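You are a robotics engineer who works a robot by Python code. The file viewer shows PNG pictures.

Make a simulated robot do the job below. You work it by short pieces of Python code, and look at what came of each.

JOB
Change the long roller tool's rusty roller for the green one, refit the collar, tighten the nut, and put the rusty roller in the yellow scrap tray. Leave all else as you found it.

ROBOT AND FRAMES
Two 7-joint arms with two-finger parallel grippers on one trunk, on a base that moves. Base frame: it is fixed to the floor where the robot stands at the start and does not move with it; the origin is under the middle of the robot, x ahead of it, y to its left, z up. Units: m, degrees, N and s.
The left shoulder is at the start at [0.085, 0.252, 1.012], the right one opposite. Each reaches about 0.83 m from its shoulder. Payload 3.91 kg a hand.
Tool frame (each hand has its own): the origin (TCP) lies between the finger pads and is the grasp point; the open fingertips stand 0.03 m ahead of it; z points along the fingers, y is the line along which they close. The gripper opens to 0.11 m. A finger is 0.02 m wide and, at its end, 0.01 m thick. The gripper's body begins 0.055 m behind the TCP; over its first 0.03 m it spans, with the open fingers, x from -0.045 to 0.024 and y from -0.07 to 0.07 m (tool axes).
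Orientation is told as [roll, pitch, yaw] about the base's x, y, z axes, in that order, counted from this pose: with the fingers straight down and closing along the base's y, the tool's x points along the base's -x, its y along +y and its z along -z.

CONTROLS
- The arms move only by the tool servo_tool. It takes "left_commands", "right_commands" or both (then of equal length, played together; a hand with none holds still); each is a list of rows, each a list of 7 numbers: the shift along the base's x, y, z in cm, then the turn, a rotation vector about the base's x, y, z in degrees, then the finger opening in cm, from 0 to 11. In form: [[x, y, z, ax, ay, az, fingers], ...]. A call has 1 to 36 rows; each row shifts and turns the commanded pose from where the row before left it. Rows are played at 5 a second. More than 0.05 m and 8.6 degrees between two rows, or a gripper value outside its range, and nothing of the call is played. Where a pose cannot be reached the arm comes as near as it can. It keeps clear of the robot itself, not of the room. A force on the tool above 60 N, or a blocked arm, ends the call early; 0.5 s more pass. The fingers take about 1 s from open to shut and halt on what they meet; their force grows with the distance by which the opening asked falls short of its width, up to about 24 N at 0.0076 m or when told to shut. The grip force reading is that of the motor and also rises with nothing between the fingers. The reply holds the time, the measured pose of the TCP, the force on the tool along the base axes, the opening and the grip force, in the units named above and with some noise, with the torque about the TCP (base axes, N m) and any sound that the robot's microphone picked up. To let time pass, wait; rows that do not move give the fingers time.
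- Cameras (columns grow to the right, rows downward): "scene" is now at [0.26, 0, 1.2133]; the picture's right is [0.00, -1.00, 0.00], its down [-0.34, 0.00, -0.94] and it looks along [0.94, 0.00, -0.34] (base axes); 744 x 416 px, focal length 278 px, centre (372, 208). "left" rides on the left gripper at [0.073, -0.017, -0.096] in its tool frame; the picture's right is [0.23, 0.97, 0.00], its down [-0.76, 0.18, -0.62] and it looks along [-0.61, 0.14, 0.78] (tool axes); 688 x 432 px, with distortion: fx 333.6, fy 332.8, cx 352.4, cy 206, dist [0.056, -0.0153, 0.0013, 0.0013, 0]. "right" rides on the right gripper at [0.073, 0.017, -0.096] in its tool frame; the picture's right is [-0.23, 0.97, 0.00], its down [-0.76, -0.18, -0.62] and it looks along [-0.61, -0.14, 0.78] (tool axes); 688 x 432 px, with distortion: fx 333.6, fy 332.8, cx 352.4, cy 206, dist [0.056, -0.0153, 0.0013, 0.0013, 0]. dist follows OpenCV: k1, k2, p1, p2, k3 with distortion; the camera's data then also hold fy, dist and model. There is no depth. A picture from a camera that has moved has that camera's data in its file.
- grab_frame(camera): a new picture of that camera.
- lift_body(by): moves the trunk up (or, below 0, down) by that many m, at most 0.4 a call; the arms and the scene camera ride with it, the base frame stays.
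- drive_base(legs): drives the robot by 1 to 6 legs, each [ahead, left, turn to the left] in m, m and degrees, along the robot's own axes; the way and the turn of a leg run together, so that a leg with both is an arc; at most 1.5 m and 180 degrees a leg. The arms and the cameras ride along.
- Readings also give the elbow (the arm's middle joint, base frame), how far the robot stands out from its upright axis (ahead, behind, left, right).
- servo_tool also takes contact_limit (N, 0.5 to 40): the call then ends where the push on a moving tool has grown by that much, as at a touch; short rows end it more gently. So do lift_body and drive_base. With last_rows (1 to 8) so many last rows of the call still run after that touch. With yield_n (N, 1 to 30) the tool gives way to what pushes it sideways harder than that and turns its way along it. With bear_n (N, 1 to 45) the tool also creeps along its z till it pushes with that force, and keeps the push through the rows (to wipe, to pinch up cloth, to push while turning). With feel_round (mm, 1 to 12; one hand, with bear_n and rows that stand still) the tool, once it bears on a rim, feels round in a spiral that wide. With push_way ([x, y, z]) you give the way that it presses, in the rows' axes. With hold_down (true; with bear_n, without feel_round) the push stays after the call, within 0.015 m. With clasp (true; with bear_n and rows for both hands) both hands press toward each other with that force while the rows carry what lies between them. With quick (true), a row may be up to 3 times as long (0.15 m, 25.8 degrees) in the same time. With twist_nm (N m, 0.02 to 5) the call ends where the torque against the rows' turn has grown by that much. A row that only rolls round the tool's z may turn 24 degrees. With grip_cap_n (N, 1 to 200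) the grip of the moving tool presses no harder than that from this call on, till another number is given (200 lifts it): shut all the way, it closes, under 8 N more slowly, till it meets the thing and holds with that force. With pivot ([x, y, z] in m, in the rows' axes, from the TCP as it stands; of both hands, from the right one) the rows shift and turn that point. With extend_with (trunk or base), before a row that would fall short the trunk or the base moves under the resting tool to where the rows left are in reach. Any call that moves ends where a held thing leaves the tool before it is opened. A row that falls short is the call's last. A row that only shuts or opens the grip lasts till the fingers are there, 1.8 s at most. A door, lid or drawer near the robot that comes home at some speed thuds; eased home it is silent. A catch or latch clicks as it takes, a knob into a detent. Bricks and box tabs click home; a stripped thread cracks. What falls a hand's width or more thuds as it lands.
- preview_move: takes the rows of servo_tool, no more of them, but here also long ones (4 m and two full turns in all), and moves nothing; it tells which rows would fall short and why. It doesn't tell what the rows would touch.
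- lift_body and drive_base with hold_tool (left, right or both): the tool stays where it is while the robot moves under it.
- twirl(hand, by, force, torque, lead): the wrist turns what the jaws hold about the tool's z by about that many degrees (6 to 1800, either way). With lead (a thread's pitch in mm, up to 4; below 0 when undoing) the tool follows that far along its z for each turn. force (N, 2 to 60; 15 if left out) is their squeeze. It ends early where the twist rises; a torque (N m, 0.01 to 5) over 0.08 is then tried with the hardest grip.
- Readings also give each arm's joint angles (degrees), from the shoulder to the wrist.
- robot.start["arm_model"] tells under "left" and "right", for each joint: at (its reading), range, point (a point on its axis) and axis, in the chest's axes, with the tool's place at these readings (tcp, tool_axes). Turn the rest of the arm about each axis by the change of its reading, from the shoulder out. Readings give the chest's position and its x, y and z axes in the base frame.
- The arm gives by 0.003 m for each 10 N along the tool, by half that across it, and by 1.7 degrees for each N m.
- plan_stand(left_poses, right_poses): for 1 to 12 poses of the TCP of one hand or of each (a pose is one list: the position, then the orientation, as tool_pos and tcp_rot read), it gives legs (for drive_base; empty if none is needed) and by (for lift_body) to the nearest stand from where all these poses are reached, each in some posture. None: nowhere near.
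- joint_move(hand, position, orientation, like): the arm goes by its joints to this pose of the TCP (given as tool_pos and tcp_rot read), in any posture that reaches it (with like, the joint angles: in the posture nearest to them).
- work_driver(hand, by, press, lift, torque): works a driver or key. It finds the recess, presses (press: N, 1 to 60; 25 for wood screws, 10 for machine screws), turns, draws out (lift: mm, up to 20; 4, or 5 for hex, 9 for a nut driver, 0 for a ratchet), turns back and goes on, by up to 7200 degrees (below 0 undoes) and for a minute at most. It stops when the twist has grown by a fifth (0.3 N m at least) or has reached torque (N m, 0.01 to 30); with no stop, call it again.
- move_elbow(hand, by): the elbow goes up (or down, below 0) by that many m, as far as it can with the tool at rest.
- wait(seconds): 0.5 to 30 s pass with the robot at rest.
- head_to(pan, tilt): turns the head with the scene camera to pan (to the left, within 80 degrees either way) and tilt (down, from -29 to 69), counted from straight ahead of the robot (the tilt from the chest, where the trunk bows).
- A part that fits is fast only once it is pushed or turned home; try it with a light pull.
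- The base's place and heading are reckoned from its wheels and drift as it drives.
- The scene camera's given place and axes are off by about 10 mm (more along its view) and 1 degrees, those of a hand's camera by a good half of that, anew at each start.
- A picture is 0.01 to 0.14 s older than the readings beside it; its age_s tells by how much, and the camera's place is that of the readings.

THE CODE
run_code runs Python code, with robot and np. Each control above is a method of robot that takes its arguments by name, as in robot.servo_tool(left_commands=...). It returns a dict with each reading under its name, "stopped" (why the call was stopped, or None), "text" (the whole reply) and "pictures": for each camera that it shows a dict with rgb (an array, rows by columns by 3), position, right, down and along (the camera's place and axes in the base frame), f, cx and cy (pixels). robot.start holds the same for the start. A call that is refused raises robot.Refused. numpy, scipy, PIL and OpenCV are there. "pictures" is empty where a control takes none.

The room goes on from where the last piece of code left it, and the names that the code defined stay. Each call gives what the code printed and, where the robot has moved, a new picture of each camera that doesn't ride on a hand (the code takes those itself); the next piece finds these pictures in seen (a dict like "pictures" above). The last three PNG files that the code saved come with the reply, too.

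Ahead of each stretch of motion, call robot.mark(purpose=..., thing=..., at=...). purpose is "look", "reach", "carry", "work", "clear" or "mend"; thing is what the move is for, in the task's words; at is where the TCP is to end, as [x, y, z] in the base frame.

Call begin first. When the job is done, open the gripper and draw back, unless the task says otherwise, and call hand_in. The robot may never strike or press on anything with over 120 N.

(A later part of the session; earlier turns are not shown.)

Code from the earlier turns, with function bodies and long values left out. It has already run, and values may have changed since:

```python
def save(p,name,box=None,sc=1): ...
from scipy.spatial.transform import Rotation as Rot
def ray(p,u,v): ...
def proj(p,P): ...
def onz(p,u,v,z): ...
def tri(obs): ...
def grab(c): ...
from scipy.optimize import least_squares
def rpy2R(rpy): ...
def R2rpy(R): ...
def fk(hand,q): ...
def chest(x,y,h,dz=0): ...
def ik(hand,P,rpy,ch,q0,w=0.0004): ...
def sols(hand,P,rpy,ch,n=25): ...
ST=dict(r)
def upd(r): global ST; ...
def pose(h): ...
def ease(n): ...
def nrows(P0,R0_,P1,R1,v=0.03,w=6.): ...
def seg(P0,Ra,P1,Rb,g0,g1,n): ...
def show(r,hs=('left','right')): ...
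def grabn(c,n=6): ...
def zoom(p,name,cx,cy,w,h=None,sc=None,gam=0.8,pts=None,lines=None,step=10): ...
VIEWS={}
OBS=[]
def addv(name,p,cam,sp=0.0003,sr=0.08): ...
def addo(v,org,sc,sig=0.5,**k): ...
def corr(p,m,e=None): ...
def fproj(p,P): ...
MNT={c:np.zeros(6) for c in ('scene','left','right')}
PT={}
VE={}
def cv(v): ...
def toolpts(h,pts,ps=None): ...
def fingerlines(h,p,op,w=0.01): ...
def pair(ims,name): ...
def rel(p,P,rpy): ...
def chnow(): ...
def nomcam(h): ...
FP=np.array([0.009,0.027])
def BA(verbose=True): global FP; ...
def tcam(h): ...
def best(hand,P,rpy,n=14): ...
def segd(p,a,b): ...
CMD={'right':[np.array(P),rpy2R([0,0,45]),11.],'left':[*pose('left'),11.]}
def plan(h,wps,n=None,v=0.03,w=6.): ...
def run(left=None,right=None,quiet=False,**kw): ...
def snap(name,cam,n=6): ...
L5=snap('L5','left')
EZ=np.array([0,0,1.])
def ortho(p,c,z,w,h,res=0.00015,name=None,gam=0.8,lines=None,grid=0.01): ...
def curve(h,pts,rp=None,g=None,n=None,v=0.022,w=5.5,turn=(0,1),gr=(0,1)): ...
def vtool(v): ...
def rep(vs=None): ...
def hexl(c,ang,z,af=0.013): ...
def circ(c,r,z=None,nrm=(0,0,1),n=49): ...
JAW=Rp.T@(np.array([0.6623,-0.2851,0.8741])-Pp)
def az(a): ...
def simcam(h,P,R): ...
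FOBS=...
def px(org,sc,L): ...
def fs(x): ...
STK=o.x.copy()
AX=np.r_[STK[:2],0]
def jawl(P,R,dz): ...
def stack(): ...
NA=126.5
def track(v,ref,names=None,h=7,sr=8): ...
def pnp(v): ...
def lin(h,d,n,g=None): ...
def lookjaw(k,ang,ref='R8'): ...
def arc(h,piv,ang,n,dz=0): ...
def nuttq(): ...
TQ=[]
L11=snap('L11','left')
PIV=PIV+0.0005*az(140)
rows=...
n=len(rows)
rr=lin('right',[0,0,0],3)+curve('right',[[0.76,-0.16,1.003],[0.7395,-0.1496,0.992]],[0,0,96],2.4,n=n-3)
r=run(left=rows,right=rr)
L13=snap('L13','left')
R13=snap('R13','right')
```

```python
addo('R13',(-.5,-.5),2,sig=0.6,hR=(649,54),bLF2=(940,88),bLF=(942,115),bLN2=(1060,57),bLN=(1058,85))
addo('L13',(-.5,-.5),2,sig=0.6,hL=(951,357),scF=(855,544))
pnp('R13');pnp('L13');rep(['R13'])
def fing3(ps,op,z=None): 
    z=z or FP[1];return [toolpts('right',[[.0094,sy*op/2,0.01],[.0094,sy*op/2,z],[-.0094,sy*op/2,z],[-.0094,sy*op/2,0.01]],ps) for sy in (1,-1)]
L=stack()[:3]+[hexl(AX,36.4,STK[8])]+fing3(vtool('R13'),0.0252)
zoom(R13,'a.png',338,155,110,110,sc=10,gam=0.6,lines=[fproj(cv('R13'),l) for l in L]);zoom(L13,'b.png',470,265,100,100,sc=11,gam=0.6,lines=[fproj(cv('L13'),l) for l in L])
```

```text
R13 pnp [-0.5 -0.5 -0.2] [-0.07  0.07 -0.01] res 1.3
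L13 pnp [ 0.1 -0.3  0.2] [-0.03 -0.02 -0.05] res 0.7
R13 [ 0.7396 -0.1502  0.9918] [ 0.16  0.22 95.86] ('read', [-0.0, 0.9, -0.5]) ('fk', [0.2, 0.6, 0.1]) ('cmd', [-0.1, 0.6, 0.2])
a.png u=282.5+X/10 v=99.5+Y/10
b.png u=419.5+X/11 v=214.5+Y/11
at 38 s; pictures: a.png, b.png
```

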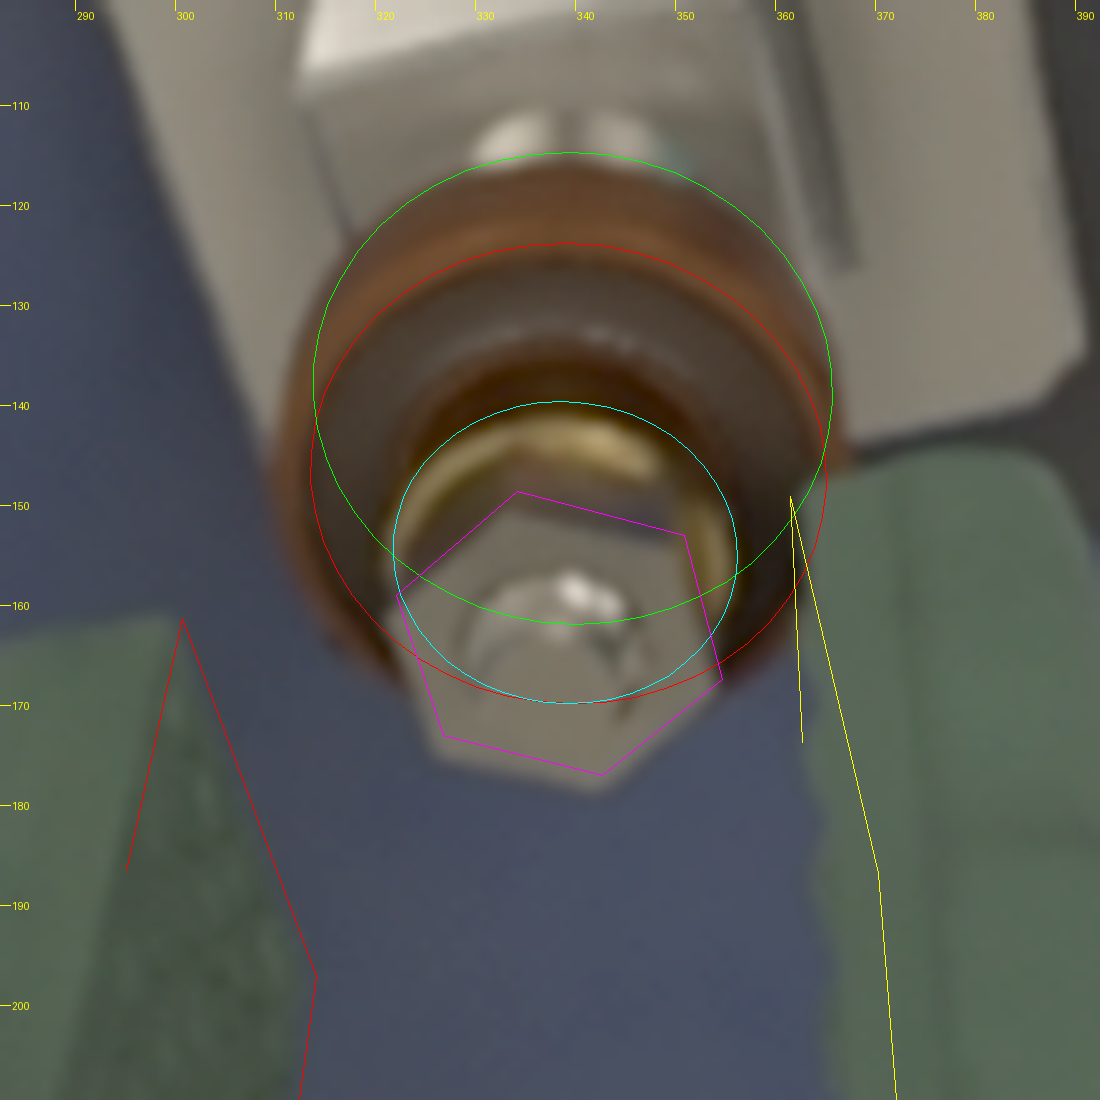

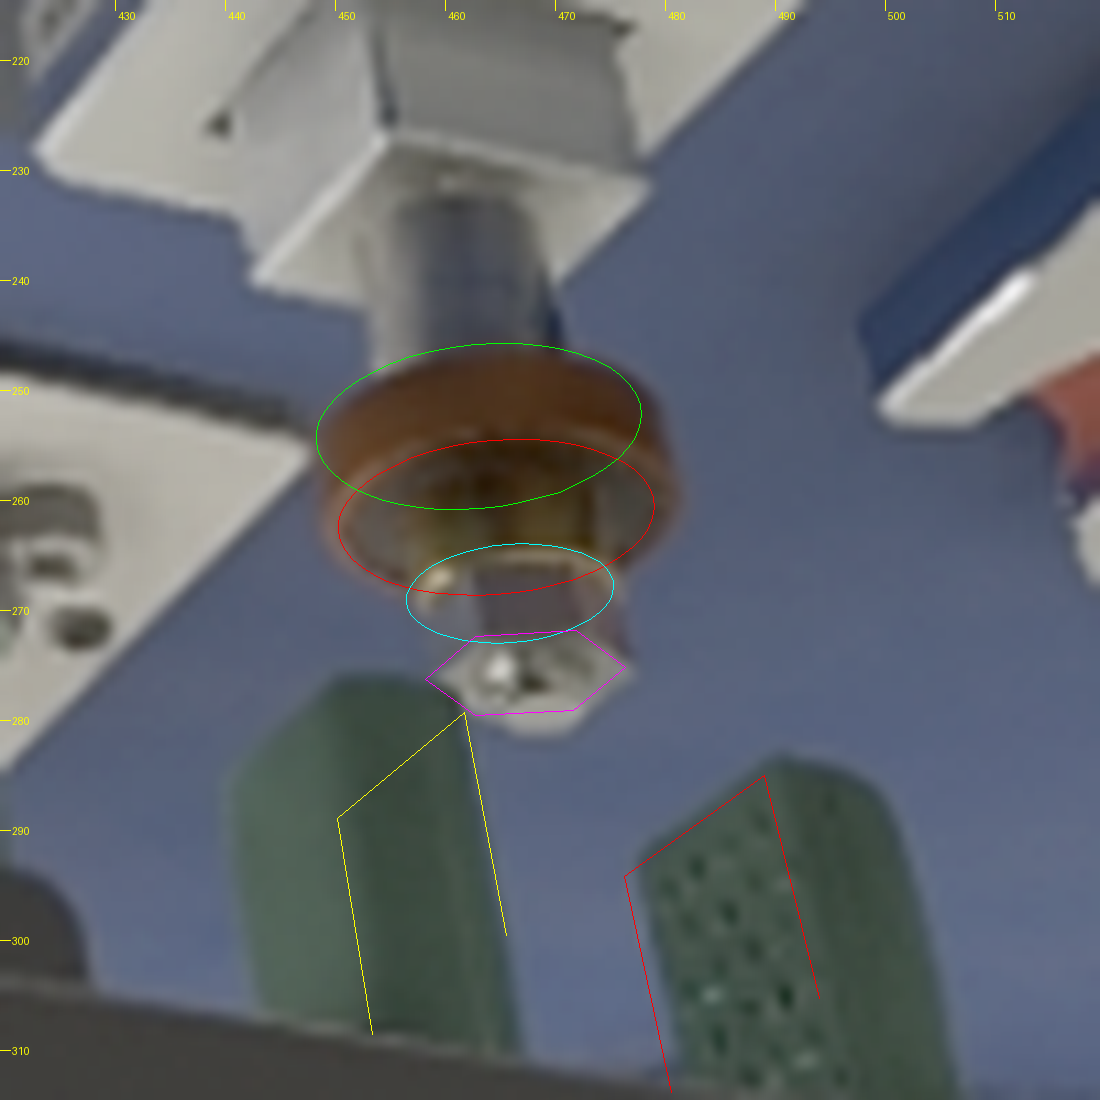

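```python
import inspect
XOBS=[]
def addx(v,vt,op,org,sc,L):
    for sx,sy,X,Y in L: XOBS.append((v,vt,op,sx,sy,org[0]+X/sc,org[1]+Y/sc))
def BA(verbose=True,only=None):
    global FP
    cams=list(MNT)
    names=[n for n in dict.fromkeys(o[1] for o in OBS) if sum(o[1]==n for o in OBS)>1]
    vs=[v for v in VIEWS if any(o[0]==v and o[1] in names for o in OBS) and v not in SKIP]
    ob={v:[o for o in OBS if o[0]==v and o[1] in names] for v in vs}
    IDX={v:[names.index(a[1]) for a in ob[v]] for v in vs};UV={v:np.array([a[2:4] for a in ob[v]]) for v in vs};SG={v:np.array([a[4] for a in ob[v]])[:,None] for v in vs}
    X0=[PT[n] if n in PT else tri([(cv(o[0]),o[2],o[3]) for o in OBS if o[1]==n])[0] for n in names]
    x0=np.r_[np.concatenate([MNT[c] for c in cams]),np.concatenate([VE.get(v,np.zeros(6)) for v in vs]),np.ravel(X0),FP]
    def un(x): return x[:18].reshape(3,6),x[18:18+6*len(vs)].reshape(-1,6),x[18+6*len(vs):-2].reshape(-1,3),x[-2:]
    cache={};NC={h:nomcam(h) for h in ('left','right')}
    def cc(key,p,m,e):
        k=(key,m.tobytes(),None if e is None else e.tobytes())
        if k not in cache: cache[k]=corr(p,m,e)
        return cache[k]
    def f(x,det=False):
        M,E,X,fp=un(x);res=[];D={};C={}
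        tc={h:cc(h,NC[h],M[cams.index(h)],None) for h in ('left','right')}
        def tool(v):
            c=C[v];t=tc[VIEWS[v]['cam']];R=np.stack([c['right'],c['down'],c['along']],1)@np.stack([t['right'],t['down'],t['along']]);return c['position']-R@t['position'],R
        for i,v in enumerate(vs):
            V=VIEWS[v];C[v]=cc(v,V['p'],M[cams.index(V['cam'])],E[i])
            d=fproj(C[v],X[IDX[v]])-UV[v];D[v]=d;res.append((d/SG[v]).ravel())
            res.append(E[i]/np.r_[[V['sp']]*3,[np.radians(V['sr'])]*3])
            if 'fk' in V: res.append((tool(v)[0]-(V['fk'][0]+V['read'][0])/2)/0.0008)
        for i,c in enumerate(cams): res.append(M[i]/((1.8 if c=='scene' else 1)*np.r_[0.0035,0.0035,0.006,[np.radians(0.5)]*3]))
        d=np.concatenate([fproj(tc[h],[[a[2]*fp[0],a[3]*a[1]/2,fp[1]] for a in FOBS if a[0]==h])-[a[4:6] for a in FOBS if a[0]==h] for h in tc]);D['F']=d
        res.append(d.ravel()/0.8); res.append((fp-[0.0095,0.029])/[0.001,0.001])
        d=[]
        for v,vt,op,sx,sy,u,w in XOBS:
            P,R=tool(vt);d.append(fproj(C[v],P+R@[sx*fp[0],sy*op/2,fp[1]])[0]-[u,w])
        D['X']=np.array(d);res.append(np.ravel(d)/0.6)
        return D if det else np.concatenate(res)
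    o=least_squares(f,x0,x_scale=0.001,loss='soft_l1',f_scale=2.0,max_nfev=12)
    M,E,X,FP=un(o.x); sd=np.sqrt(np.diag(np.linalg.pinv(o.jac.T@o.jac)));sM,sE,sX,sF=un(sd)
    for i,c in enumerate(cams): MNT[c]=M[i]; print(c,(M[i][:3]*1000).round(2),np.degrees(M[i][3:]).round(2),'+-',(sM[i][:3]*1000).round(2),np.degrees(sM[i][3:]).round(2))
    D=f(o.x,True);print('finger',FP,sF,np.linalg.norm(D['F'],axis=1).round(1),'cross',D['X'].round(1).tolist())
    for i,n in enumerate(names):
        PT[n]=X[i]
        if verbose and (only is None or n.startswith(only)): print(n,X[i],(sX[i]*1000).round(1))
    for i,v in enumerate(vs):
        VE[v]=E[i];bad={a[1]:round(float(np.linalg.norm(d)),1) for a,d in zip(ob[v],D[v]) if np.linalg.norm(d)>0.9}
        if verbose and bad: print(v,'rms %.2f'%np.sqrt((D[v]**2).mean()),bad)
SKIP={'R9','R10','R11','R12'}
addx('L13','R13',0.0252,(419.5,214.5),11,[(-1,-1,768,760),(1,-1,636,857)])
addx('R6','L6',0.0316,(454.5,44.5),6,[(-1,-1,664,480),(-1,1,424,633)])
addo('R13',(282.5,99.5),10,n13c=(555,652),n13a=(600,795),n13b=(718,693),n13d=(437,755),s13RF=(297,88))
addo('L13',(419.5,214.5),11,n13c=(535,678),n13a=(582,635),n13b=(482,642),n13d=(636,672),s13RN=(252,281),scF=(77,629))
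addo('R13',(-.5,-.5),2,sig=0.8,s13RN=(717,200))
BA(only=('n13','s13','sc','peg','green','h'));rep(['R5','L5','L6','R8','L13','R13'])
P,R=vtool('R13');print('nut top in tool',R.T@(PT['n13c']-P))
```

```text
scene [3.96 0.71 8.92] [ 0.14  1.2  -0.33] +- [2.73 2.77 1.87] [0.31 0.31 0.21]
left [ 4.69 -1.92 -4.96] [ 0.24 -0.29 -0.08] +- [0.48 0.76 0.81] [0.19 0.16 0.12]
right [ 5.   -6.69  4.05] [-0.23  0.56 -0.08] +- [0.41 0.81 0.82] [0.21 0.14 0.11]
finger [0.0094 0.0288] [0.0001 0.001 ] [0.6 1.5 0.4 0.7 0.6 0.4 0.9 0.6 1.4 1.1 1.1 1.  0.3 0.7 1.1 1.1 0.5 0.6 1.9 1.3 1.3] cross [[-0.0, 0.0], [-0.7, 0.5], [-0.4, 1.3], [0.3, 0.1]]
scF [ 0.7949 -0.2882  0.8662] [0.5 0.5 1.3]
scN [ 0.7159 -0.2971  0.8663] [0.4 0.5 1.2]
pegNL [ 0.7292 -0.2713  0.8755] [0.5 0.6 1.4]
pegNR [ 0.7345 -0.3191  0.8763] [0.5 0.5 1.5]
green [ 0.7625 -0.2784  0.8772] [0.5 0.5 1.2]
hL [ 0.7345 -0.1098  0.8708] [0.5 0.5 1.2]
hR [ 0.7434 -0.1886  0.8705] [0.4 0.5 1.3]
pegFR [ 0.7815 -0.3146  0.8792] [2.2 2.4 6.8]
scW [ 0.651  -0.2096  0.8637] [0.8 0.6 1.6]
n13c [ 0.7393 -0.1492  0.954 ] [0.4 0.5 1.1]
n13a [ 0.7383 -0.1417  0.9543] [0.4 0.5 1.1]
n13b [ 0.7324 -0.1463  0.9541] [0.4 0.5 1.1]
n13d [ 0.7453 -0.1446  0.9541] [0.4 0.5 1.1]
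s13RN [ 0.728  -0.1614  0.9123] [0.5 0.5 1.2]
R3 rms 0.30 {'nut': 0.9}
L5 rms 0.35 {'shLN': 1.5}
R5 [ 0.7498 -0.3356  1.029 ] [-0.08  0.08 65.75] ('read', [-0.8, -0.5, -0.5]) ('fk', [-0.9, -0.7, 0.2]) ('cmd', [0.2, 0.6, 1.0])
L5 [ 0.6556 -0.1297  0.9995] [  0.04   0.39 -83.29] ('read', [-0.2, 0.7, 0.1]) ('fk', [-0.7, -0.1, 0.2]) ('cmd', [-0.6, -0.3, 0.5])
L6 [ 0.6496 -0.1853  0.8975] [ -0.04   0.17 -84.27] ('read', [-0.9, -0.3, -0.4]) ('fk', [-0.9, -0.5, -0.2]) ('cmd', [0.6, -1.2, -0.5])
R8 [ 0.8022 -0.1952  1.0002] [-0.32  0.4  98.09] ('read', [0.0, 0.2, 0.7]) ('fk', [0.7, 0.2, 0.6]) ('cmd', [0.8, 0.2, -0.2])
L13 [ 0.5817 -0.0346  1.0211] [ -0.05 -11.83 -79.95] ('read', [0.0, 1.0, 0.6]) ('fk', [-0.1, -0.3, 0.4]) ('cmd', [-1.7, -0.4, -1.1])
R13 [ 0.7397 -0.1497  0.9915] [ 0.23  0.24 95.9 ] ('read', [-0.1, 0.4, -0.2]) ('fk', [0.2, 0.0, 0.4]) ('cmd', [-0.2, 0.1, 0.5])
nut top in tool [-0.0007  0.0002  0.0375]
at 38 s; pictures: none, as the robot has not moved
```

```python
NG=CMD['right'][0]+[-0.0003,0.0006,-0.0138]
robot.mark(purpose="reach",thing="the nut",at=NG.tolist())
rows=curve('right',[NG],[-0.15,-0.15,96.5],2.1,n=4)
r=run(right=rows+[[0,0,0,0,0,0,1.6],[0,0,0,0,0,0,0.85]])
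def two(k,cR=(338,175),cL=(470,265),w=100,lines=None,name='a.png'):
    snap('L%s'%k,'left');snap('R%s'%k,'right');sc=int(750/w)
    pair([zoom(cv('R%s'%k),None,*cR,w,w,sc=sc,gam=0.6,lines=lines),zoom(cv('L%s'%k),None,*cL,w,w,sc=sc,gam=0.6)],name)
    print('R org',(cR[0]-w/2-.5,cR[1]-w/2-.5),'L org',(cL[0]-w/2-.5-w,cL[1]-w/2-.5),'sc',sc)
two(14)
```

```text
t 39.9 stopped: None
right [0.7395, -0.1494, 0.9769] [-0.3, -0.2, 96.6] F [0.4, 0.0, 0.2] T [0.01, 0.03, 0.01] open 0.0126 grip 12.6 q [86.1, 7.4, -82.4, 89.7, 73.4, -94.8, -9.8]
  > left_mean force: [-0.03, 0.18, -0.56]
  > right_mean force: [-0.14, -0.23, 0.08]
  > right joints allow a turn about the tool's z of: [190.0, -160.0]
  cmd [ 0.7392 -0.149   0.9782] [-0.15 -0.15 96.5 ] fk [ 0.7401 -0.1492  0.9786] [-0.3  -0.28 96.44] chest [ 0.3251 -0.2278  1.2442]
R org (287.5, 124.5) L org (319.5, 214.5) sc 7
at 40 s; pictures: scene, a.png
```

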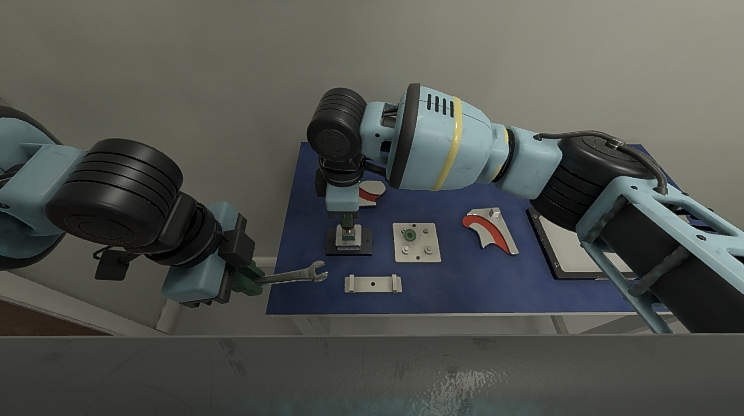

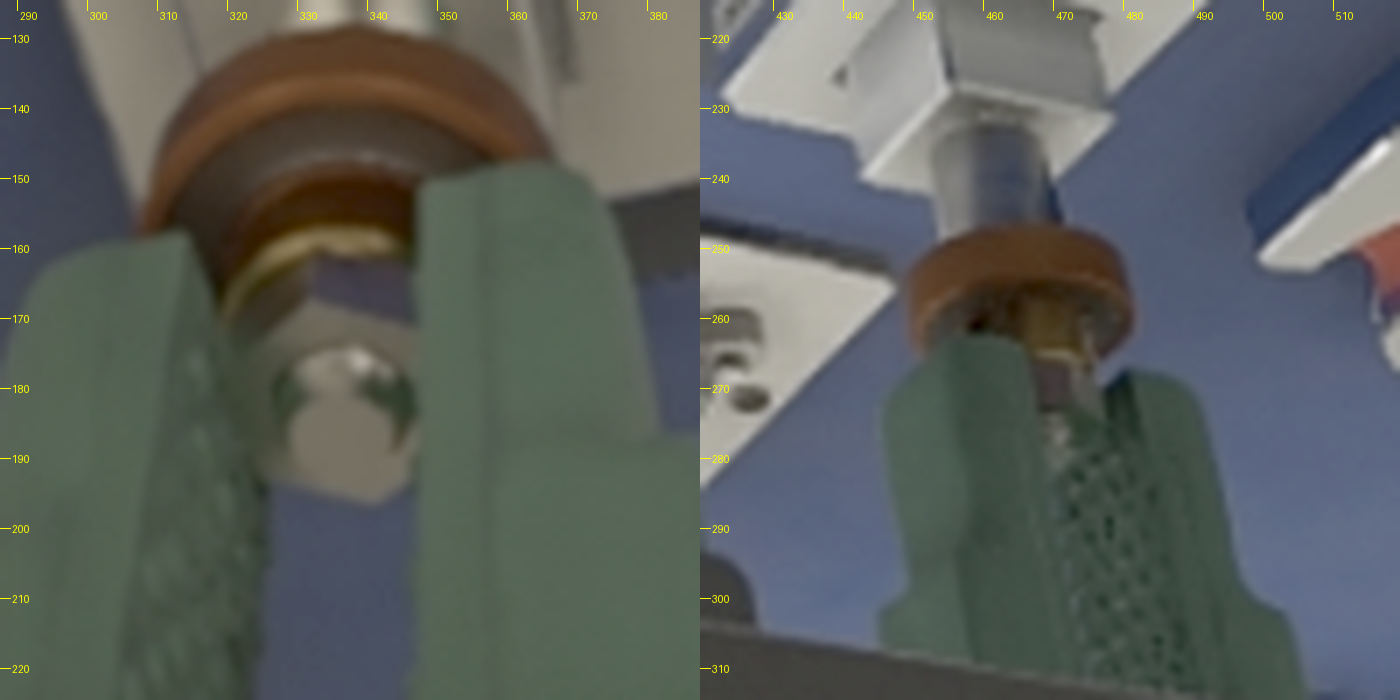

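```python
robot.mark(purpose="work",thing="the nut: unscrew it",at=(NG+[0,0,0.008]).tolist())
def sync(h='right'):
    cp,cR=chnow();a,R,_=fk(h,np.array(ST[h+'_joint angles']));P,R2=pose(h);CMD[h]=[(cR@a+cp+P)/2,R2,ST[h+'_opening']*100];print('  now',CMD[h][0],'fk',cR@a+cp)
r=upd(robot.twirl(hand='right',by=-720,force=15,lead=-1.25));show(r,['right']);sync()
two(15)
```

```text
t 83.5 stopped: None
right [0.7392, -0.1485, 0.9801] [-0.6, -0.3, 96.7] F [1.3, -0.4, 0.1] T [0.0, 0.01, 0.0] open 0.0213 grip 0.1 q [78.5, 5.8, -72.8, 90.3, 65.0, -102.9, -12.6]
  > left_mean force: [0.19, 0.16, -0.6]
  > right_mean force: [-0.29, -0.04, 0.12]
  > fingers rolled: -720.0
  > strokes: 6
  now [ 0.7391 -0.1488  0.9804] fk [ 0.7391 -0.1491  0.9806]
R org (287.5, 124.5) L org (319.5, 214.5) sc 7
at 84 s; pictures: scene, a.png
```

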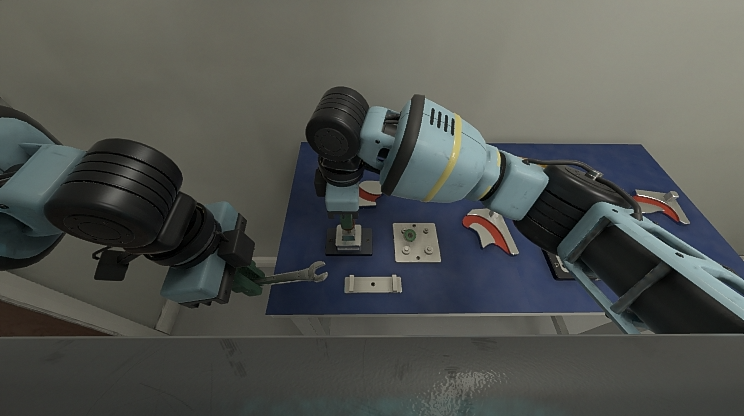

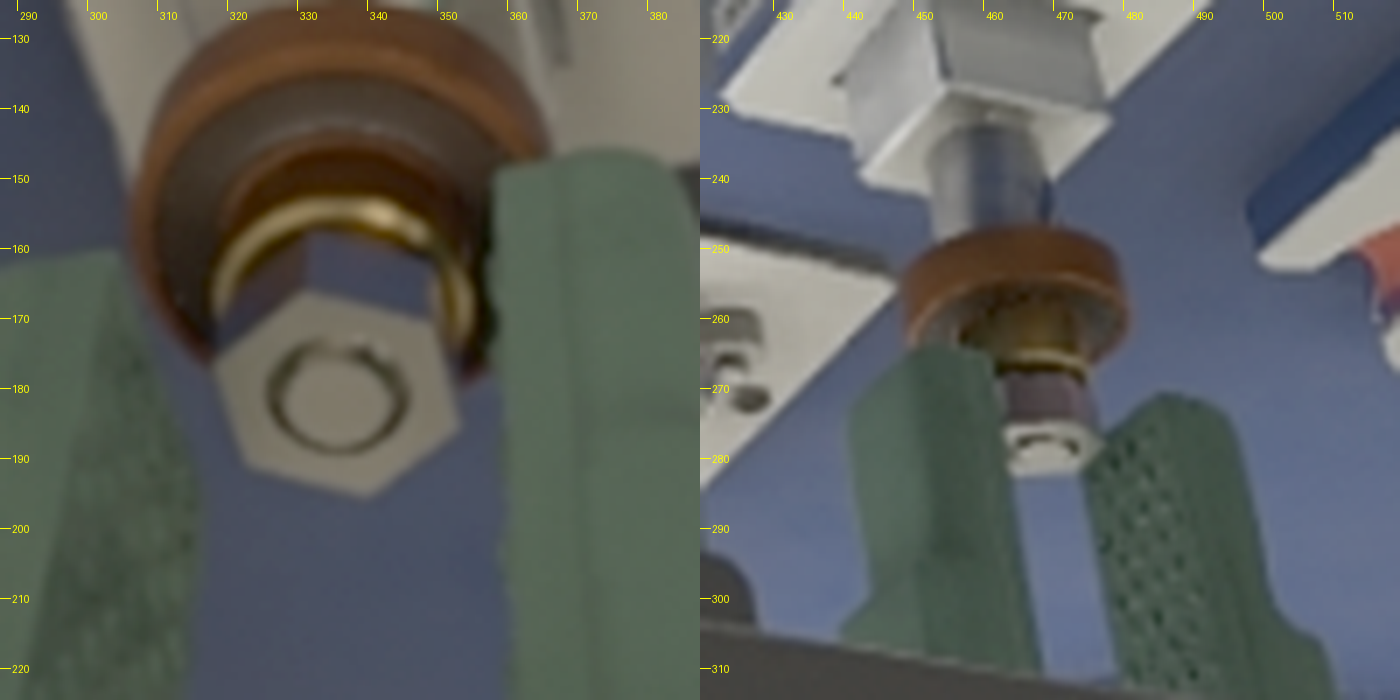

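```python
r=upd(robot.twirl(hand='right',by=-1800,force=15,lead=-1.25));show(r,['right']);sync()
two(16)
```

```text
t 125.9 stopped: it has come off its thread and is still held
right [0.7379, -0.1481, 0.9883] [-0.3, -0.1, -122.8] F [-0.1, 0.1, 0.2] T [-0.02, -0.01, -0.04] open 0.0125 grip 13.2 q [85.4, 7.1, -79.7, 90.0, 73.2, -97.6, -150.8]
  > fingers rolled: -860.0
  > strokes: 6
  > stopped: it has come off its thread and is still held
  now [ 0.7383 -0.1489  0.9884] fk [ 0.7387 -0.1498  0.9886]
R org (287.5, 124.5) L org (319.5, 214.5) sc 7
at 126 s; pictures: scene, a.png
```

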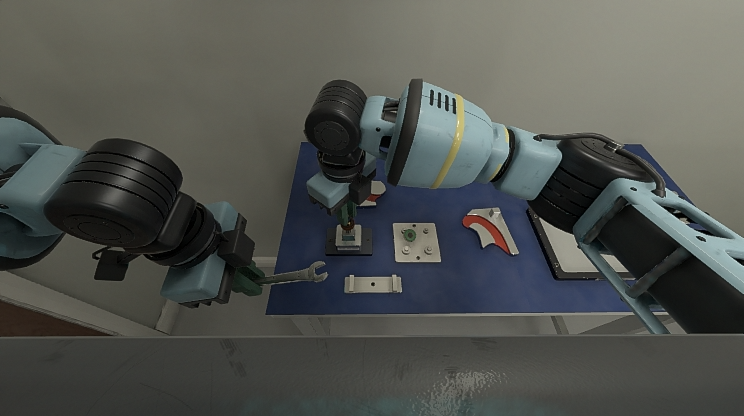

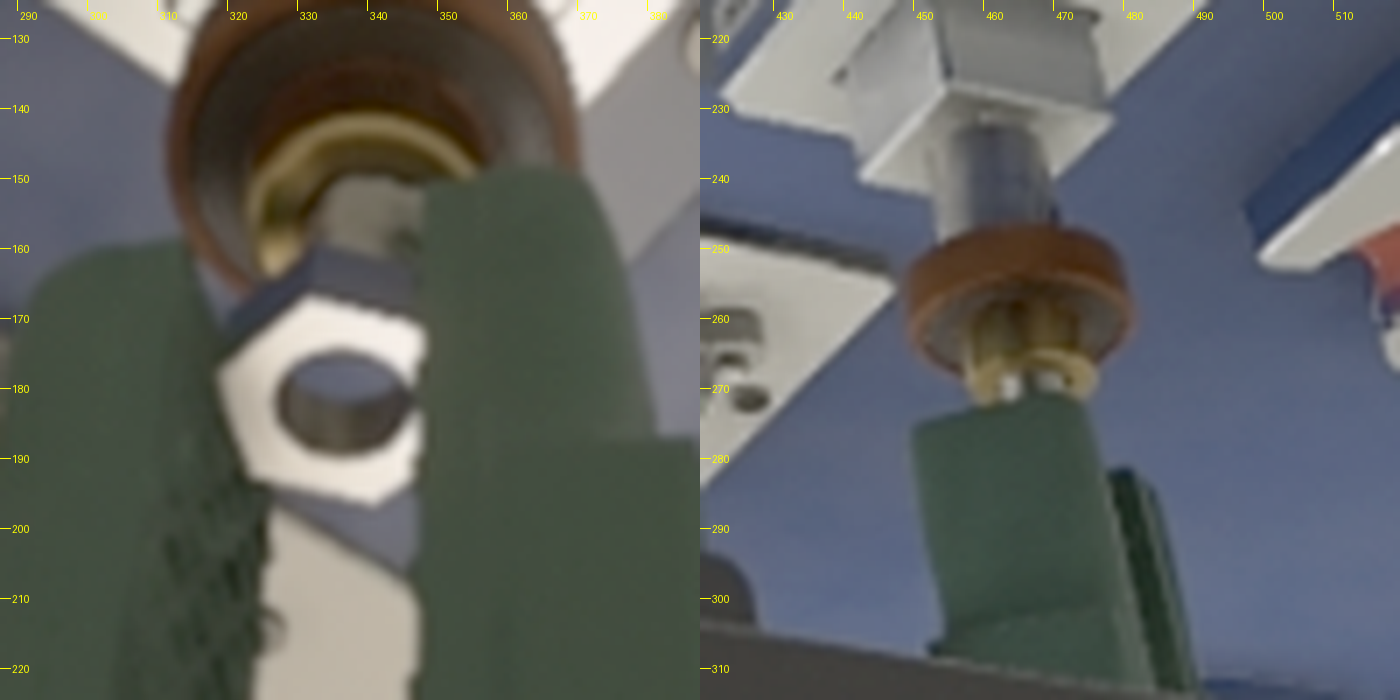

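```python
PFR=np.array([0.7815,-0.3146,0.922])
robot.mark(purpose="carry",thing="the nut, to a free peg",at=[0.7815,-0.3146,0.903])
P0=CMD['right'][0];CMD['right'][2]=0.82
rows=curve('right',[P0+[0,0,0.035],P0+[0.01,-0.05,0.03],PFR+[0,0,0.07],PFR],[0,0,96],n=23,turn=(0.03,1))
print(np.abs(np.array(rows)).max(0),robot.preview_move(right_commands=rows)['text'])
r=run(right=rows)
R17=snap('R17','right');L17=snap('L17','left');save(R17,'r.png',sc=2);zoom(R17,'a.png',370,200,220,170,sc=6,gam=0.7);zoom(L17,'b.png',470,260,70,70,sc=14,gam=0.6)
```

```text
[0.2943 1.1149 0.7837 0.023  0.002  7.9082 0.82  ] every row is in reach
t 130.8 stopped: None
right [0.7813, -0.3138, 0.9211] [0.1, 0.1, 96.1] F [0.3, -0.1, -0.7] T [0.02, 0.01, 0.0] open 0.0125 grip 13.2 q [71.2, 30.5, -70.5, 100.0, 63.9, -96.5, -26.7]
  > right joints allow a turn about the tool's z of: [210.0, -150.0]
  cmd [ 0.7815 -0.3146  0.922 ] [ 0.  0. 96.] fk [ 0.7791 -0.3131  0.9213] [ 0.03  0.05 96.23] chest [ 0.3241 -0.227   1.243 ]
a.png u=259.5+X/6 v=114.5+Y/6
b.png u=434.5+X/14 v=224.5+Y/14
at 131 s; pictures: scene, r.png, a.png, b.png
```

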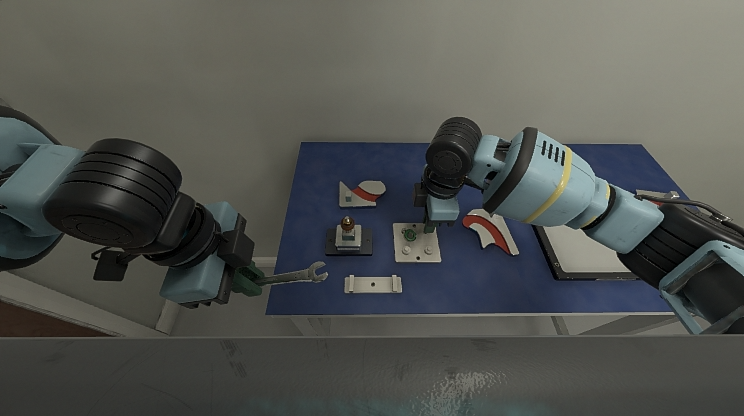

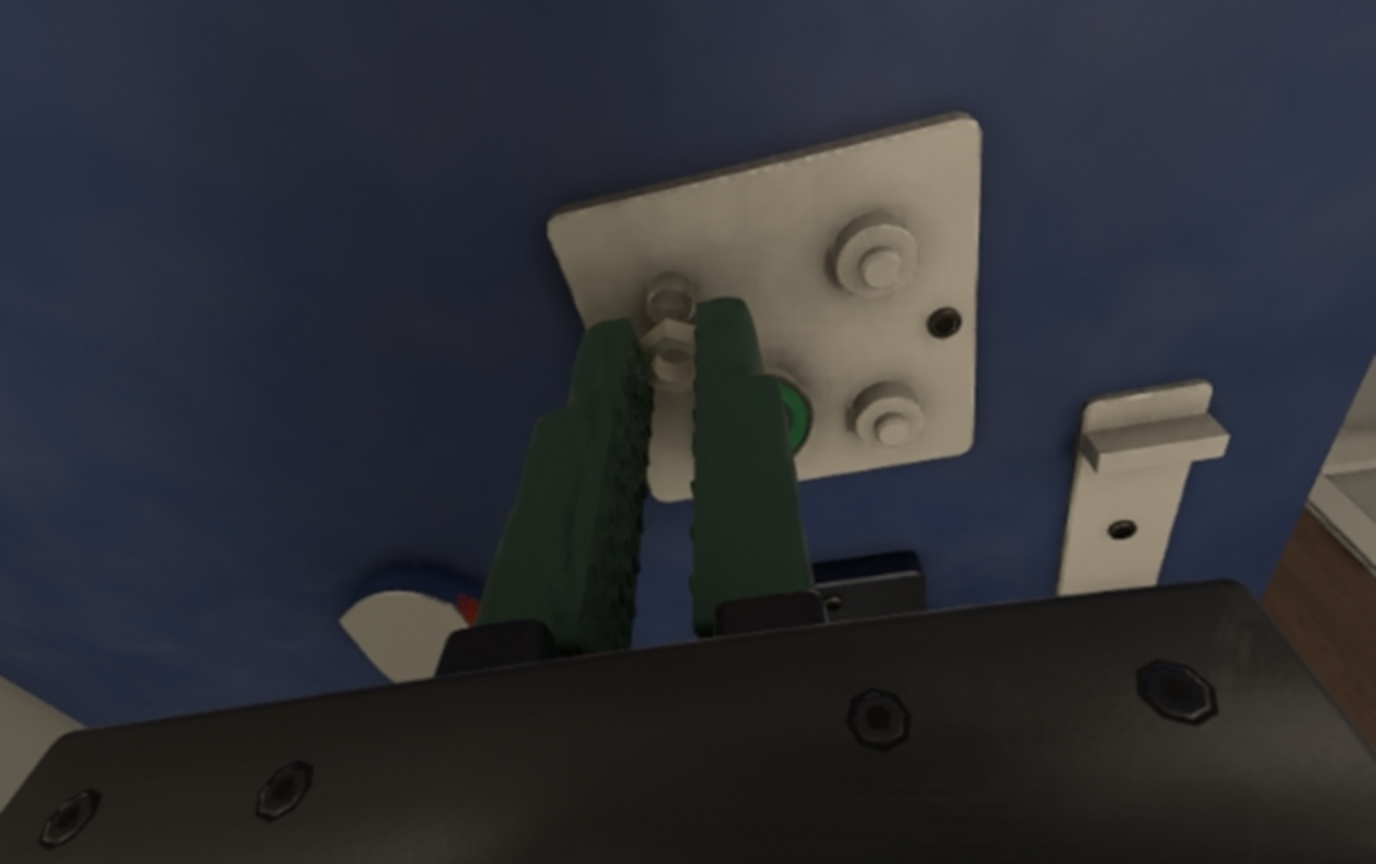

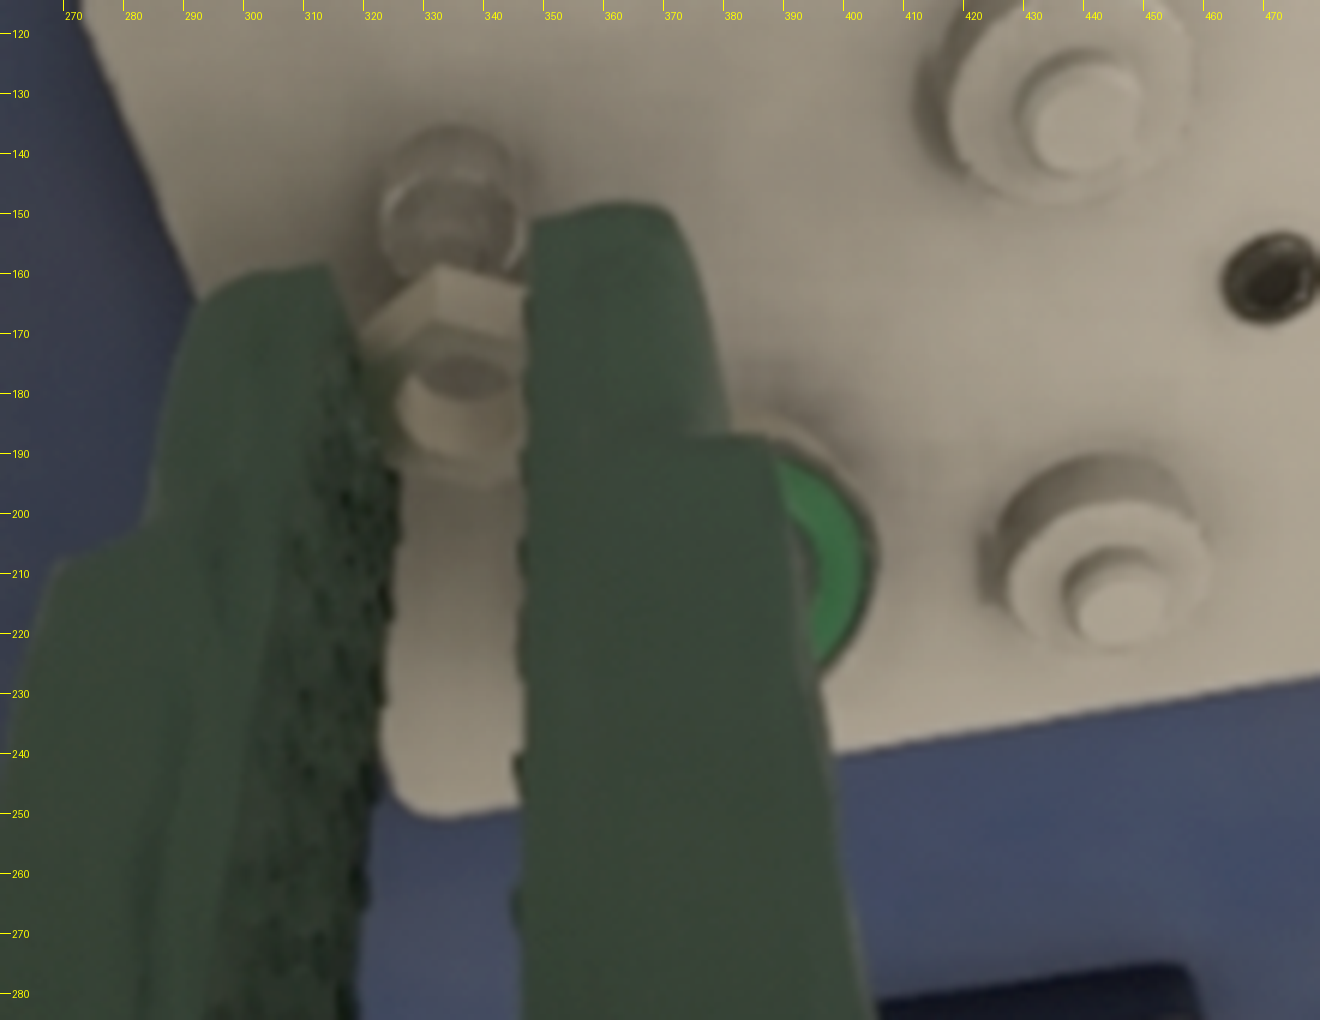

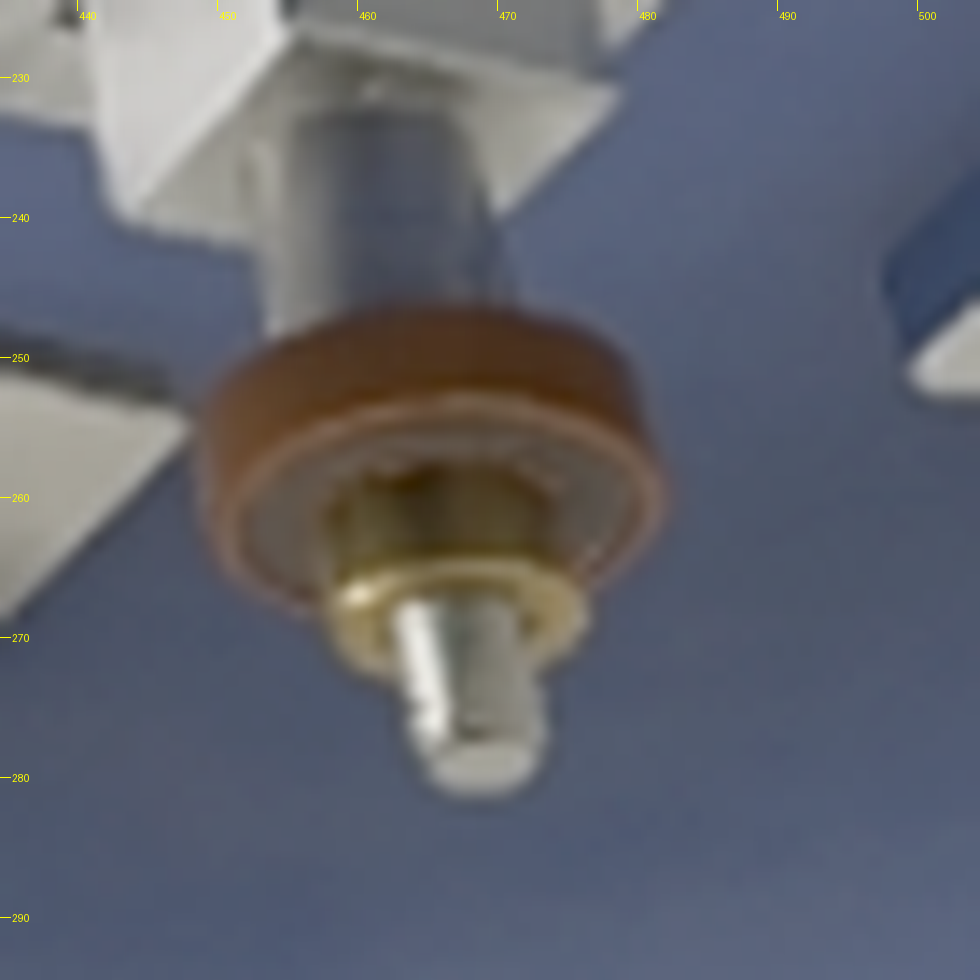

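```python
addo('R17',(259.5,114.5),6,scN=(1271,278),pegNR=(1086,121),pegNL=(1122,607))
addo('R17',(-.5,-.5),2,sig=0.6,scW=(1122,529),bRF=(1100,455),bRF2=(1098,473),bRN=(1229,435),bRN2=(1224,455),hR=(833,603))
BA(only=('sc','peg','green'));rep(['R17'])
def platef():
    c=(PT['scF']+PT['scN'])/2;e1=PT['scF']-PT['scN'];e1[2]=0;e1/=np.linalg.norm(e1);return c,e1,np.cross(EZ,e1)
pc,e1,e2=platef();print(pc,e1,[((PT[k]-pc)@e1,(PT[k]-pc)@e2) for k in ('pegNL','pegNR')])
PEG={k:pc+0.024*(a*e1+b*e2) for k,a,b in (('FR',1,-1),('FL',1,1),('NR',-1,-1),('NL',-1,1))};print(PEG)
zp,z1,z2=0.8655,0.8725,0.8765
L=[circ(PEG['FR'],0.0055,zp),circ(PEG['FR'],0.0055,z1),circ(PEG['FR'],0.003,z2)]+[circ(PEG[k],r_,z) for k in ('NR','NL') for r_,z in((0.009,zp),(0.009,z1),(0.004,z2))]
zoom(R17,'a.png',390,170,180,140,sc=7,gam=0.7,lines=[fproj(cv('R17'),l) for l in L]);zoom(L5,'b.png',385,272,100,70,sc=12,lines=[fproj(cv('L5'),l) for l in L])
def intool(u,v,z,h='right'): return onz(tcam(h),u,v,z)
NT=intool(336.5,181.5,0.0237);P,R=vtool('R17');print('nut in tool',NT,'world',P+R@NT)
```

```text
scene [3.45 0.51 9.03] [ 0.13  1.23 -0.39] +- [2.69 2.76 1.86] [0.31 0.3  0.21]
left [ 4.58 -1.99 -4.96] [ 0.22 -0.25 -0.08] +- [0.46 0.76 0.81] [0.18 0.15 0.12]
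right [ 4.98 -7.1   3.97] [-0.39  0.57 -0.1 ] +- [0.39 0.77 0.82] [0.18 0.14 0.1 ]
finger [0.0094 0.0288] [0.0001 0.001 ] [0.6 1.5 0.4 0.7 0.6 0.4 1.  0.6 1.3 1.1 1.  0.9 0.1 0.6 1.2 1.  0.5 0.7 2.  1.3 1.3] cross [[-0.0, 0.0], [-0.7, 0.5], [-0.4, 1.3], [0.3, -0.0]]
scF [ 0.795  -0.2879  0.8665] [0.5 0.5 1.2]
scN [ 0.7161 -0.2969  0.8663] [0.4 0.4 1.2]
pegNL [ 0.7291 -0.2713  0.8764] [0.4 0.5 1.2]
pegNR [ 0.7345 -0.3189  0.8768] [0.4 0.5 1.3]
green [ 0.7626 -0.2782  0.8774] [0.4 0.5 1.2]
pegFR [ 0.7816 -0.3144  0.8795] [2.2 2.4 6.8]
scW [ 0.6511 -0.2095  0.8636] [0.6 0.6 1.2]
L5 rms 0.35 {'shLN': 1.5}
R17 [ 0.7805 -0.3138  0.9208] [ 0.14  0.04 96.08] ('read', [0.8, -0.0, 0.3]) ('fk', [-1.4, 0.7, 0.4]) ('cmd', [1.0, -0.8, 1.2])
[ 0.7556 -0.2924  0.8664] [0.9936 0.1133 0.    ] [(np.float64(-0.02390217972445242), np.float64(0.023962157261894896)), (np.float64(-0.023885848942661755), np.float64(-0.023993941486983045))]
{'FR': array([ 0.7821, -0.3135,  0.8664]), 'FL': array([ 0.7767, -0.2658,  0.8664]), 'NR': array([ 0.7344, -0.319 ,  0.8664]), 'NL': array([ 0.729 , -0.2713,  0.8664])}
a.png u=299.5+X/7 v=99.5+Y/7
b.png u=334.5+X/12 v=236.5+Y/12
nut in tool [-0.0001  0.0001  0.0237] world [ 0.7803 -0.3137  0.8971]
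at 131 s; pictures: a.png, b.png
```

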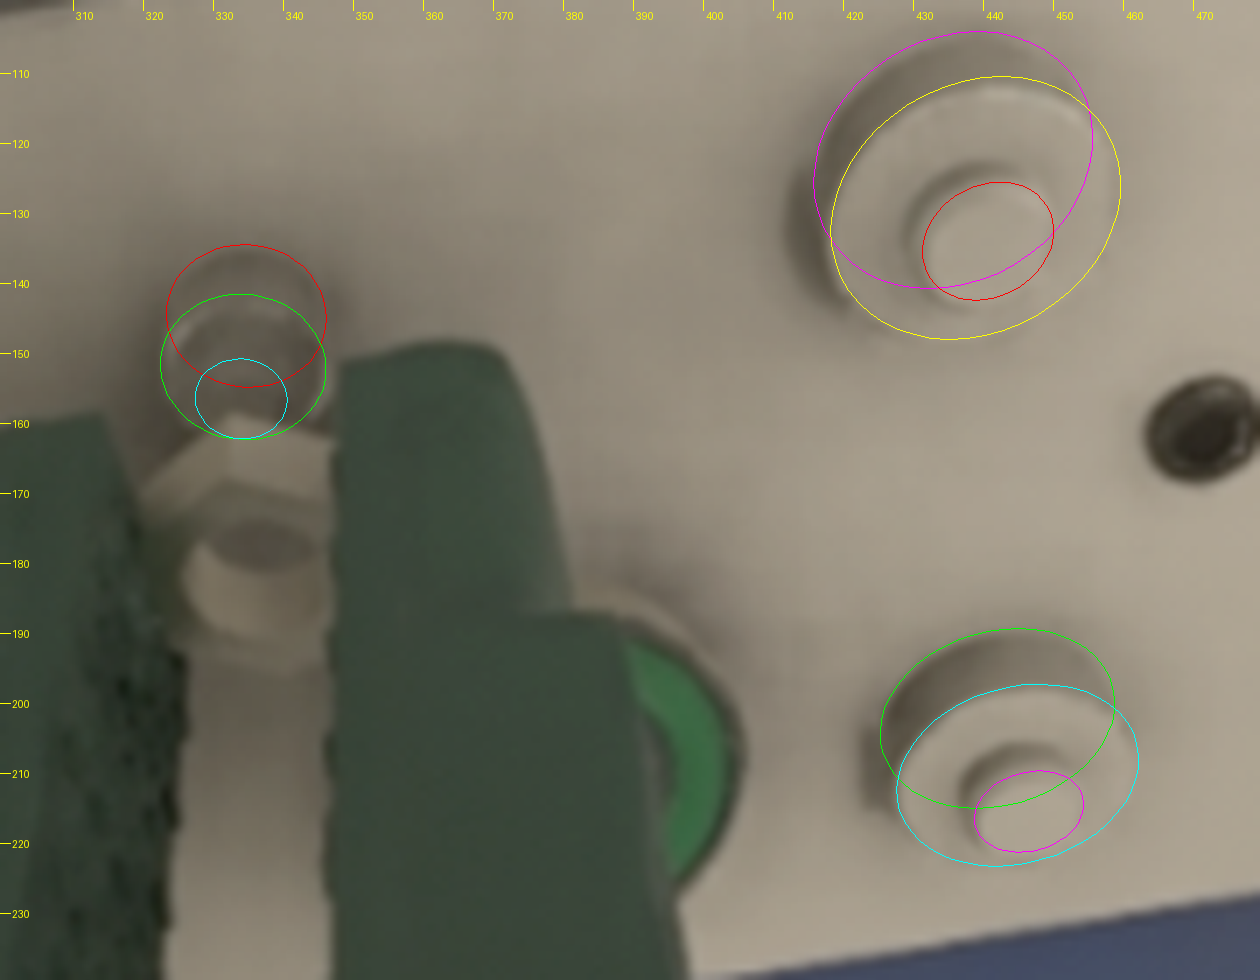

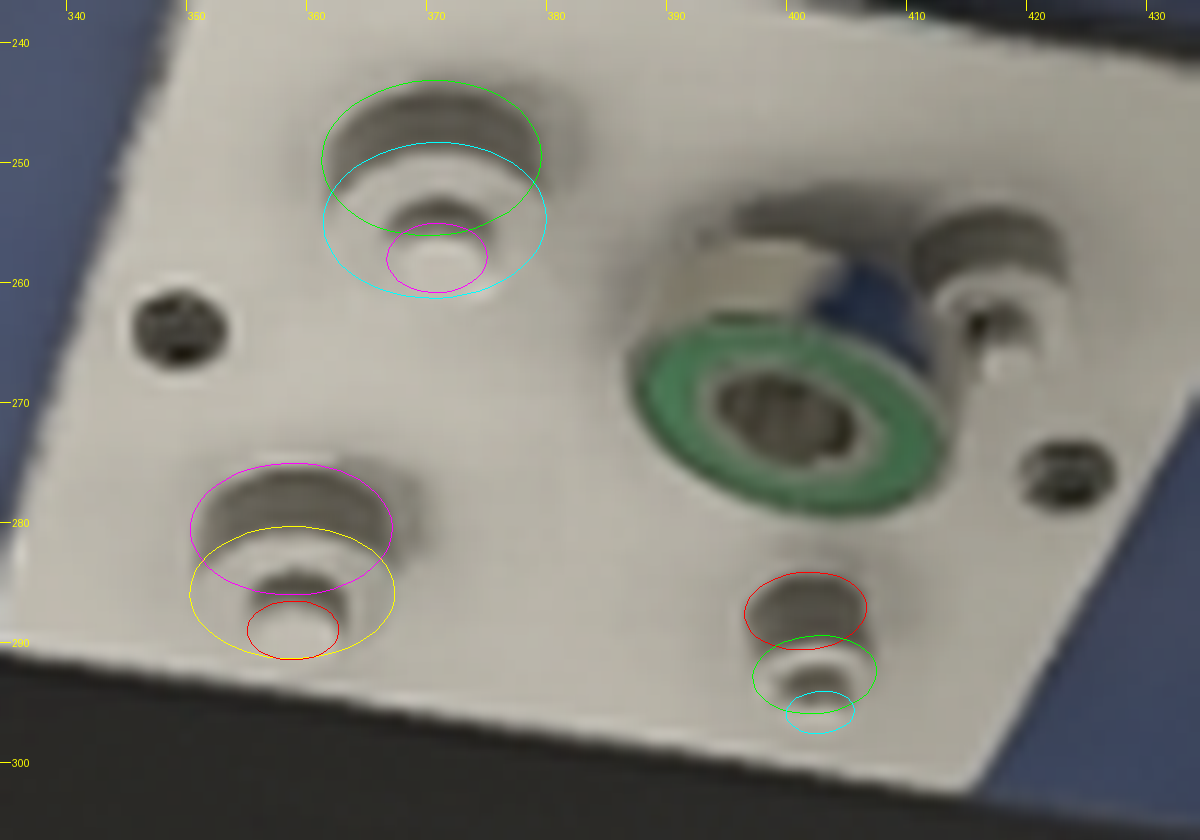

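```python
rows=lin('right',[0.0016,0.0001,-0.009],2)+lin('right',[0,0,-0.0085],3)
r=run(right=rows,contact_limit=4)
R18=snap('R18','right');zoom(R18,'a.png',390,180,200,140,sc=6,gam=0.6)
```

```text
t 132.7 stopped: stopped in row 5 (right hand): the force on the tool changed by as much as was asked; the commanded pose now lies on the row's line, as far along as the tool got
right [0.7828, -0.3123, 0.904] [0.0, 0.1, 96.4] F [-0.3, -0.8, -0.3] T [-0.02, 0.0, -0.04] open 0.0125 grip 13.0 q [70.0, 30.1, -71.3, 98.3, 62.4, -94.6, -27.8]
  > right joints allow a turn about the tool's z of: [210.0, -150.0]
  > stopped in row 5 (right hand): the force on the tool changed by as much as was asked; the commanded pose now lies on the row's line, as far along as the tool got
  cmd [ 0.7828 -0.3123  0.904 ] [ 0.   0.1 96.4] fk [ 0.7812 -0.3125  0.9045] [-0.09  0.03 96.38] chest [ 0.3241 -0.2269  1.243 ]
a.png u=289.5+X/6 v=109.5+Y/6
at 133 s; pictures: scene, a.png
```

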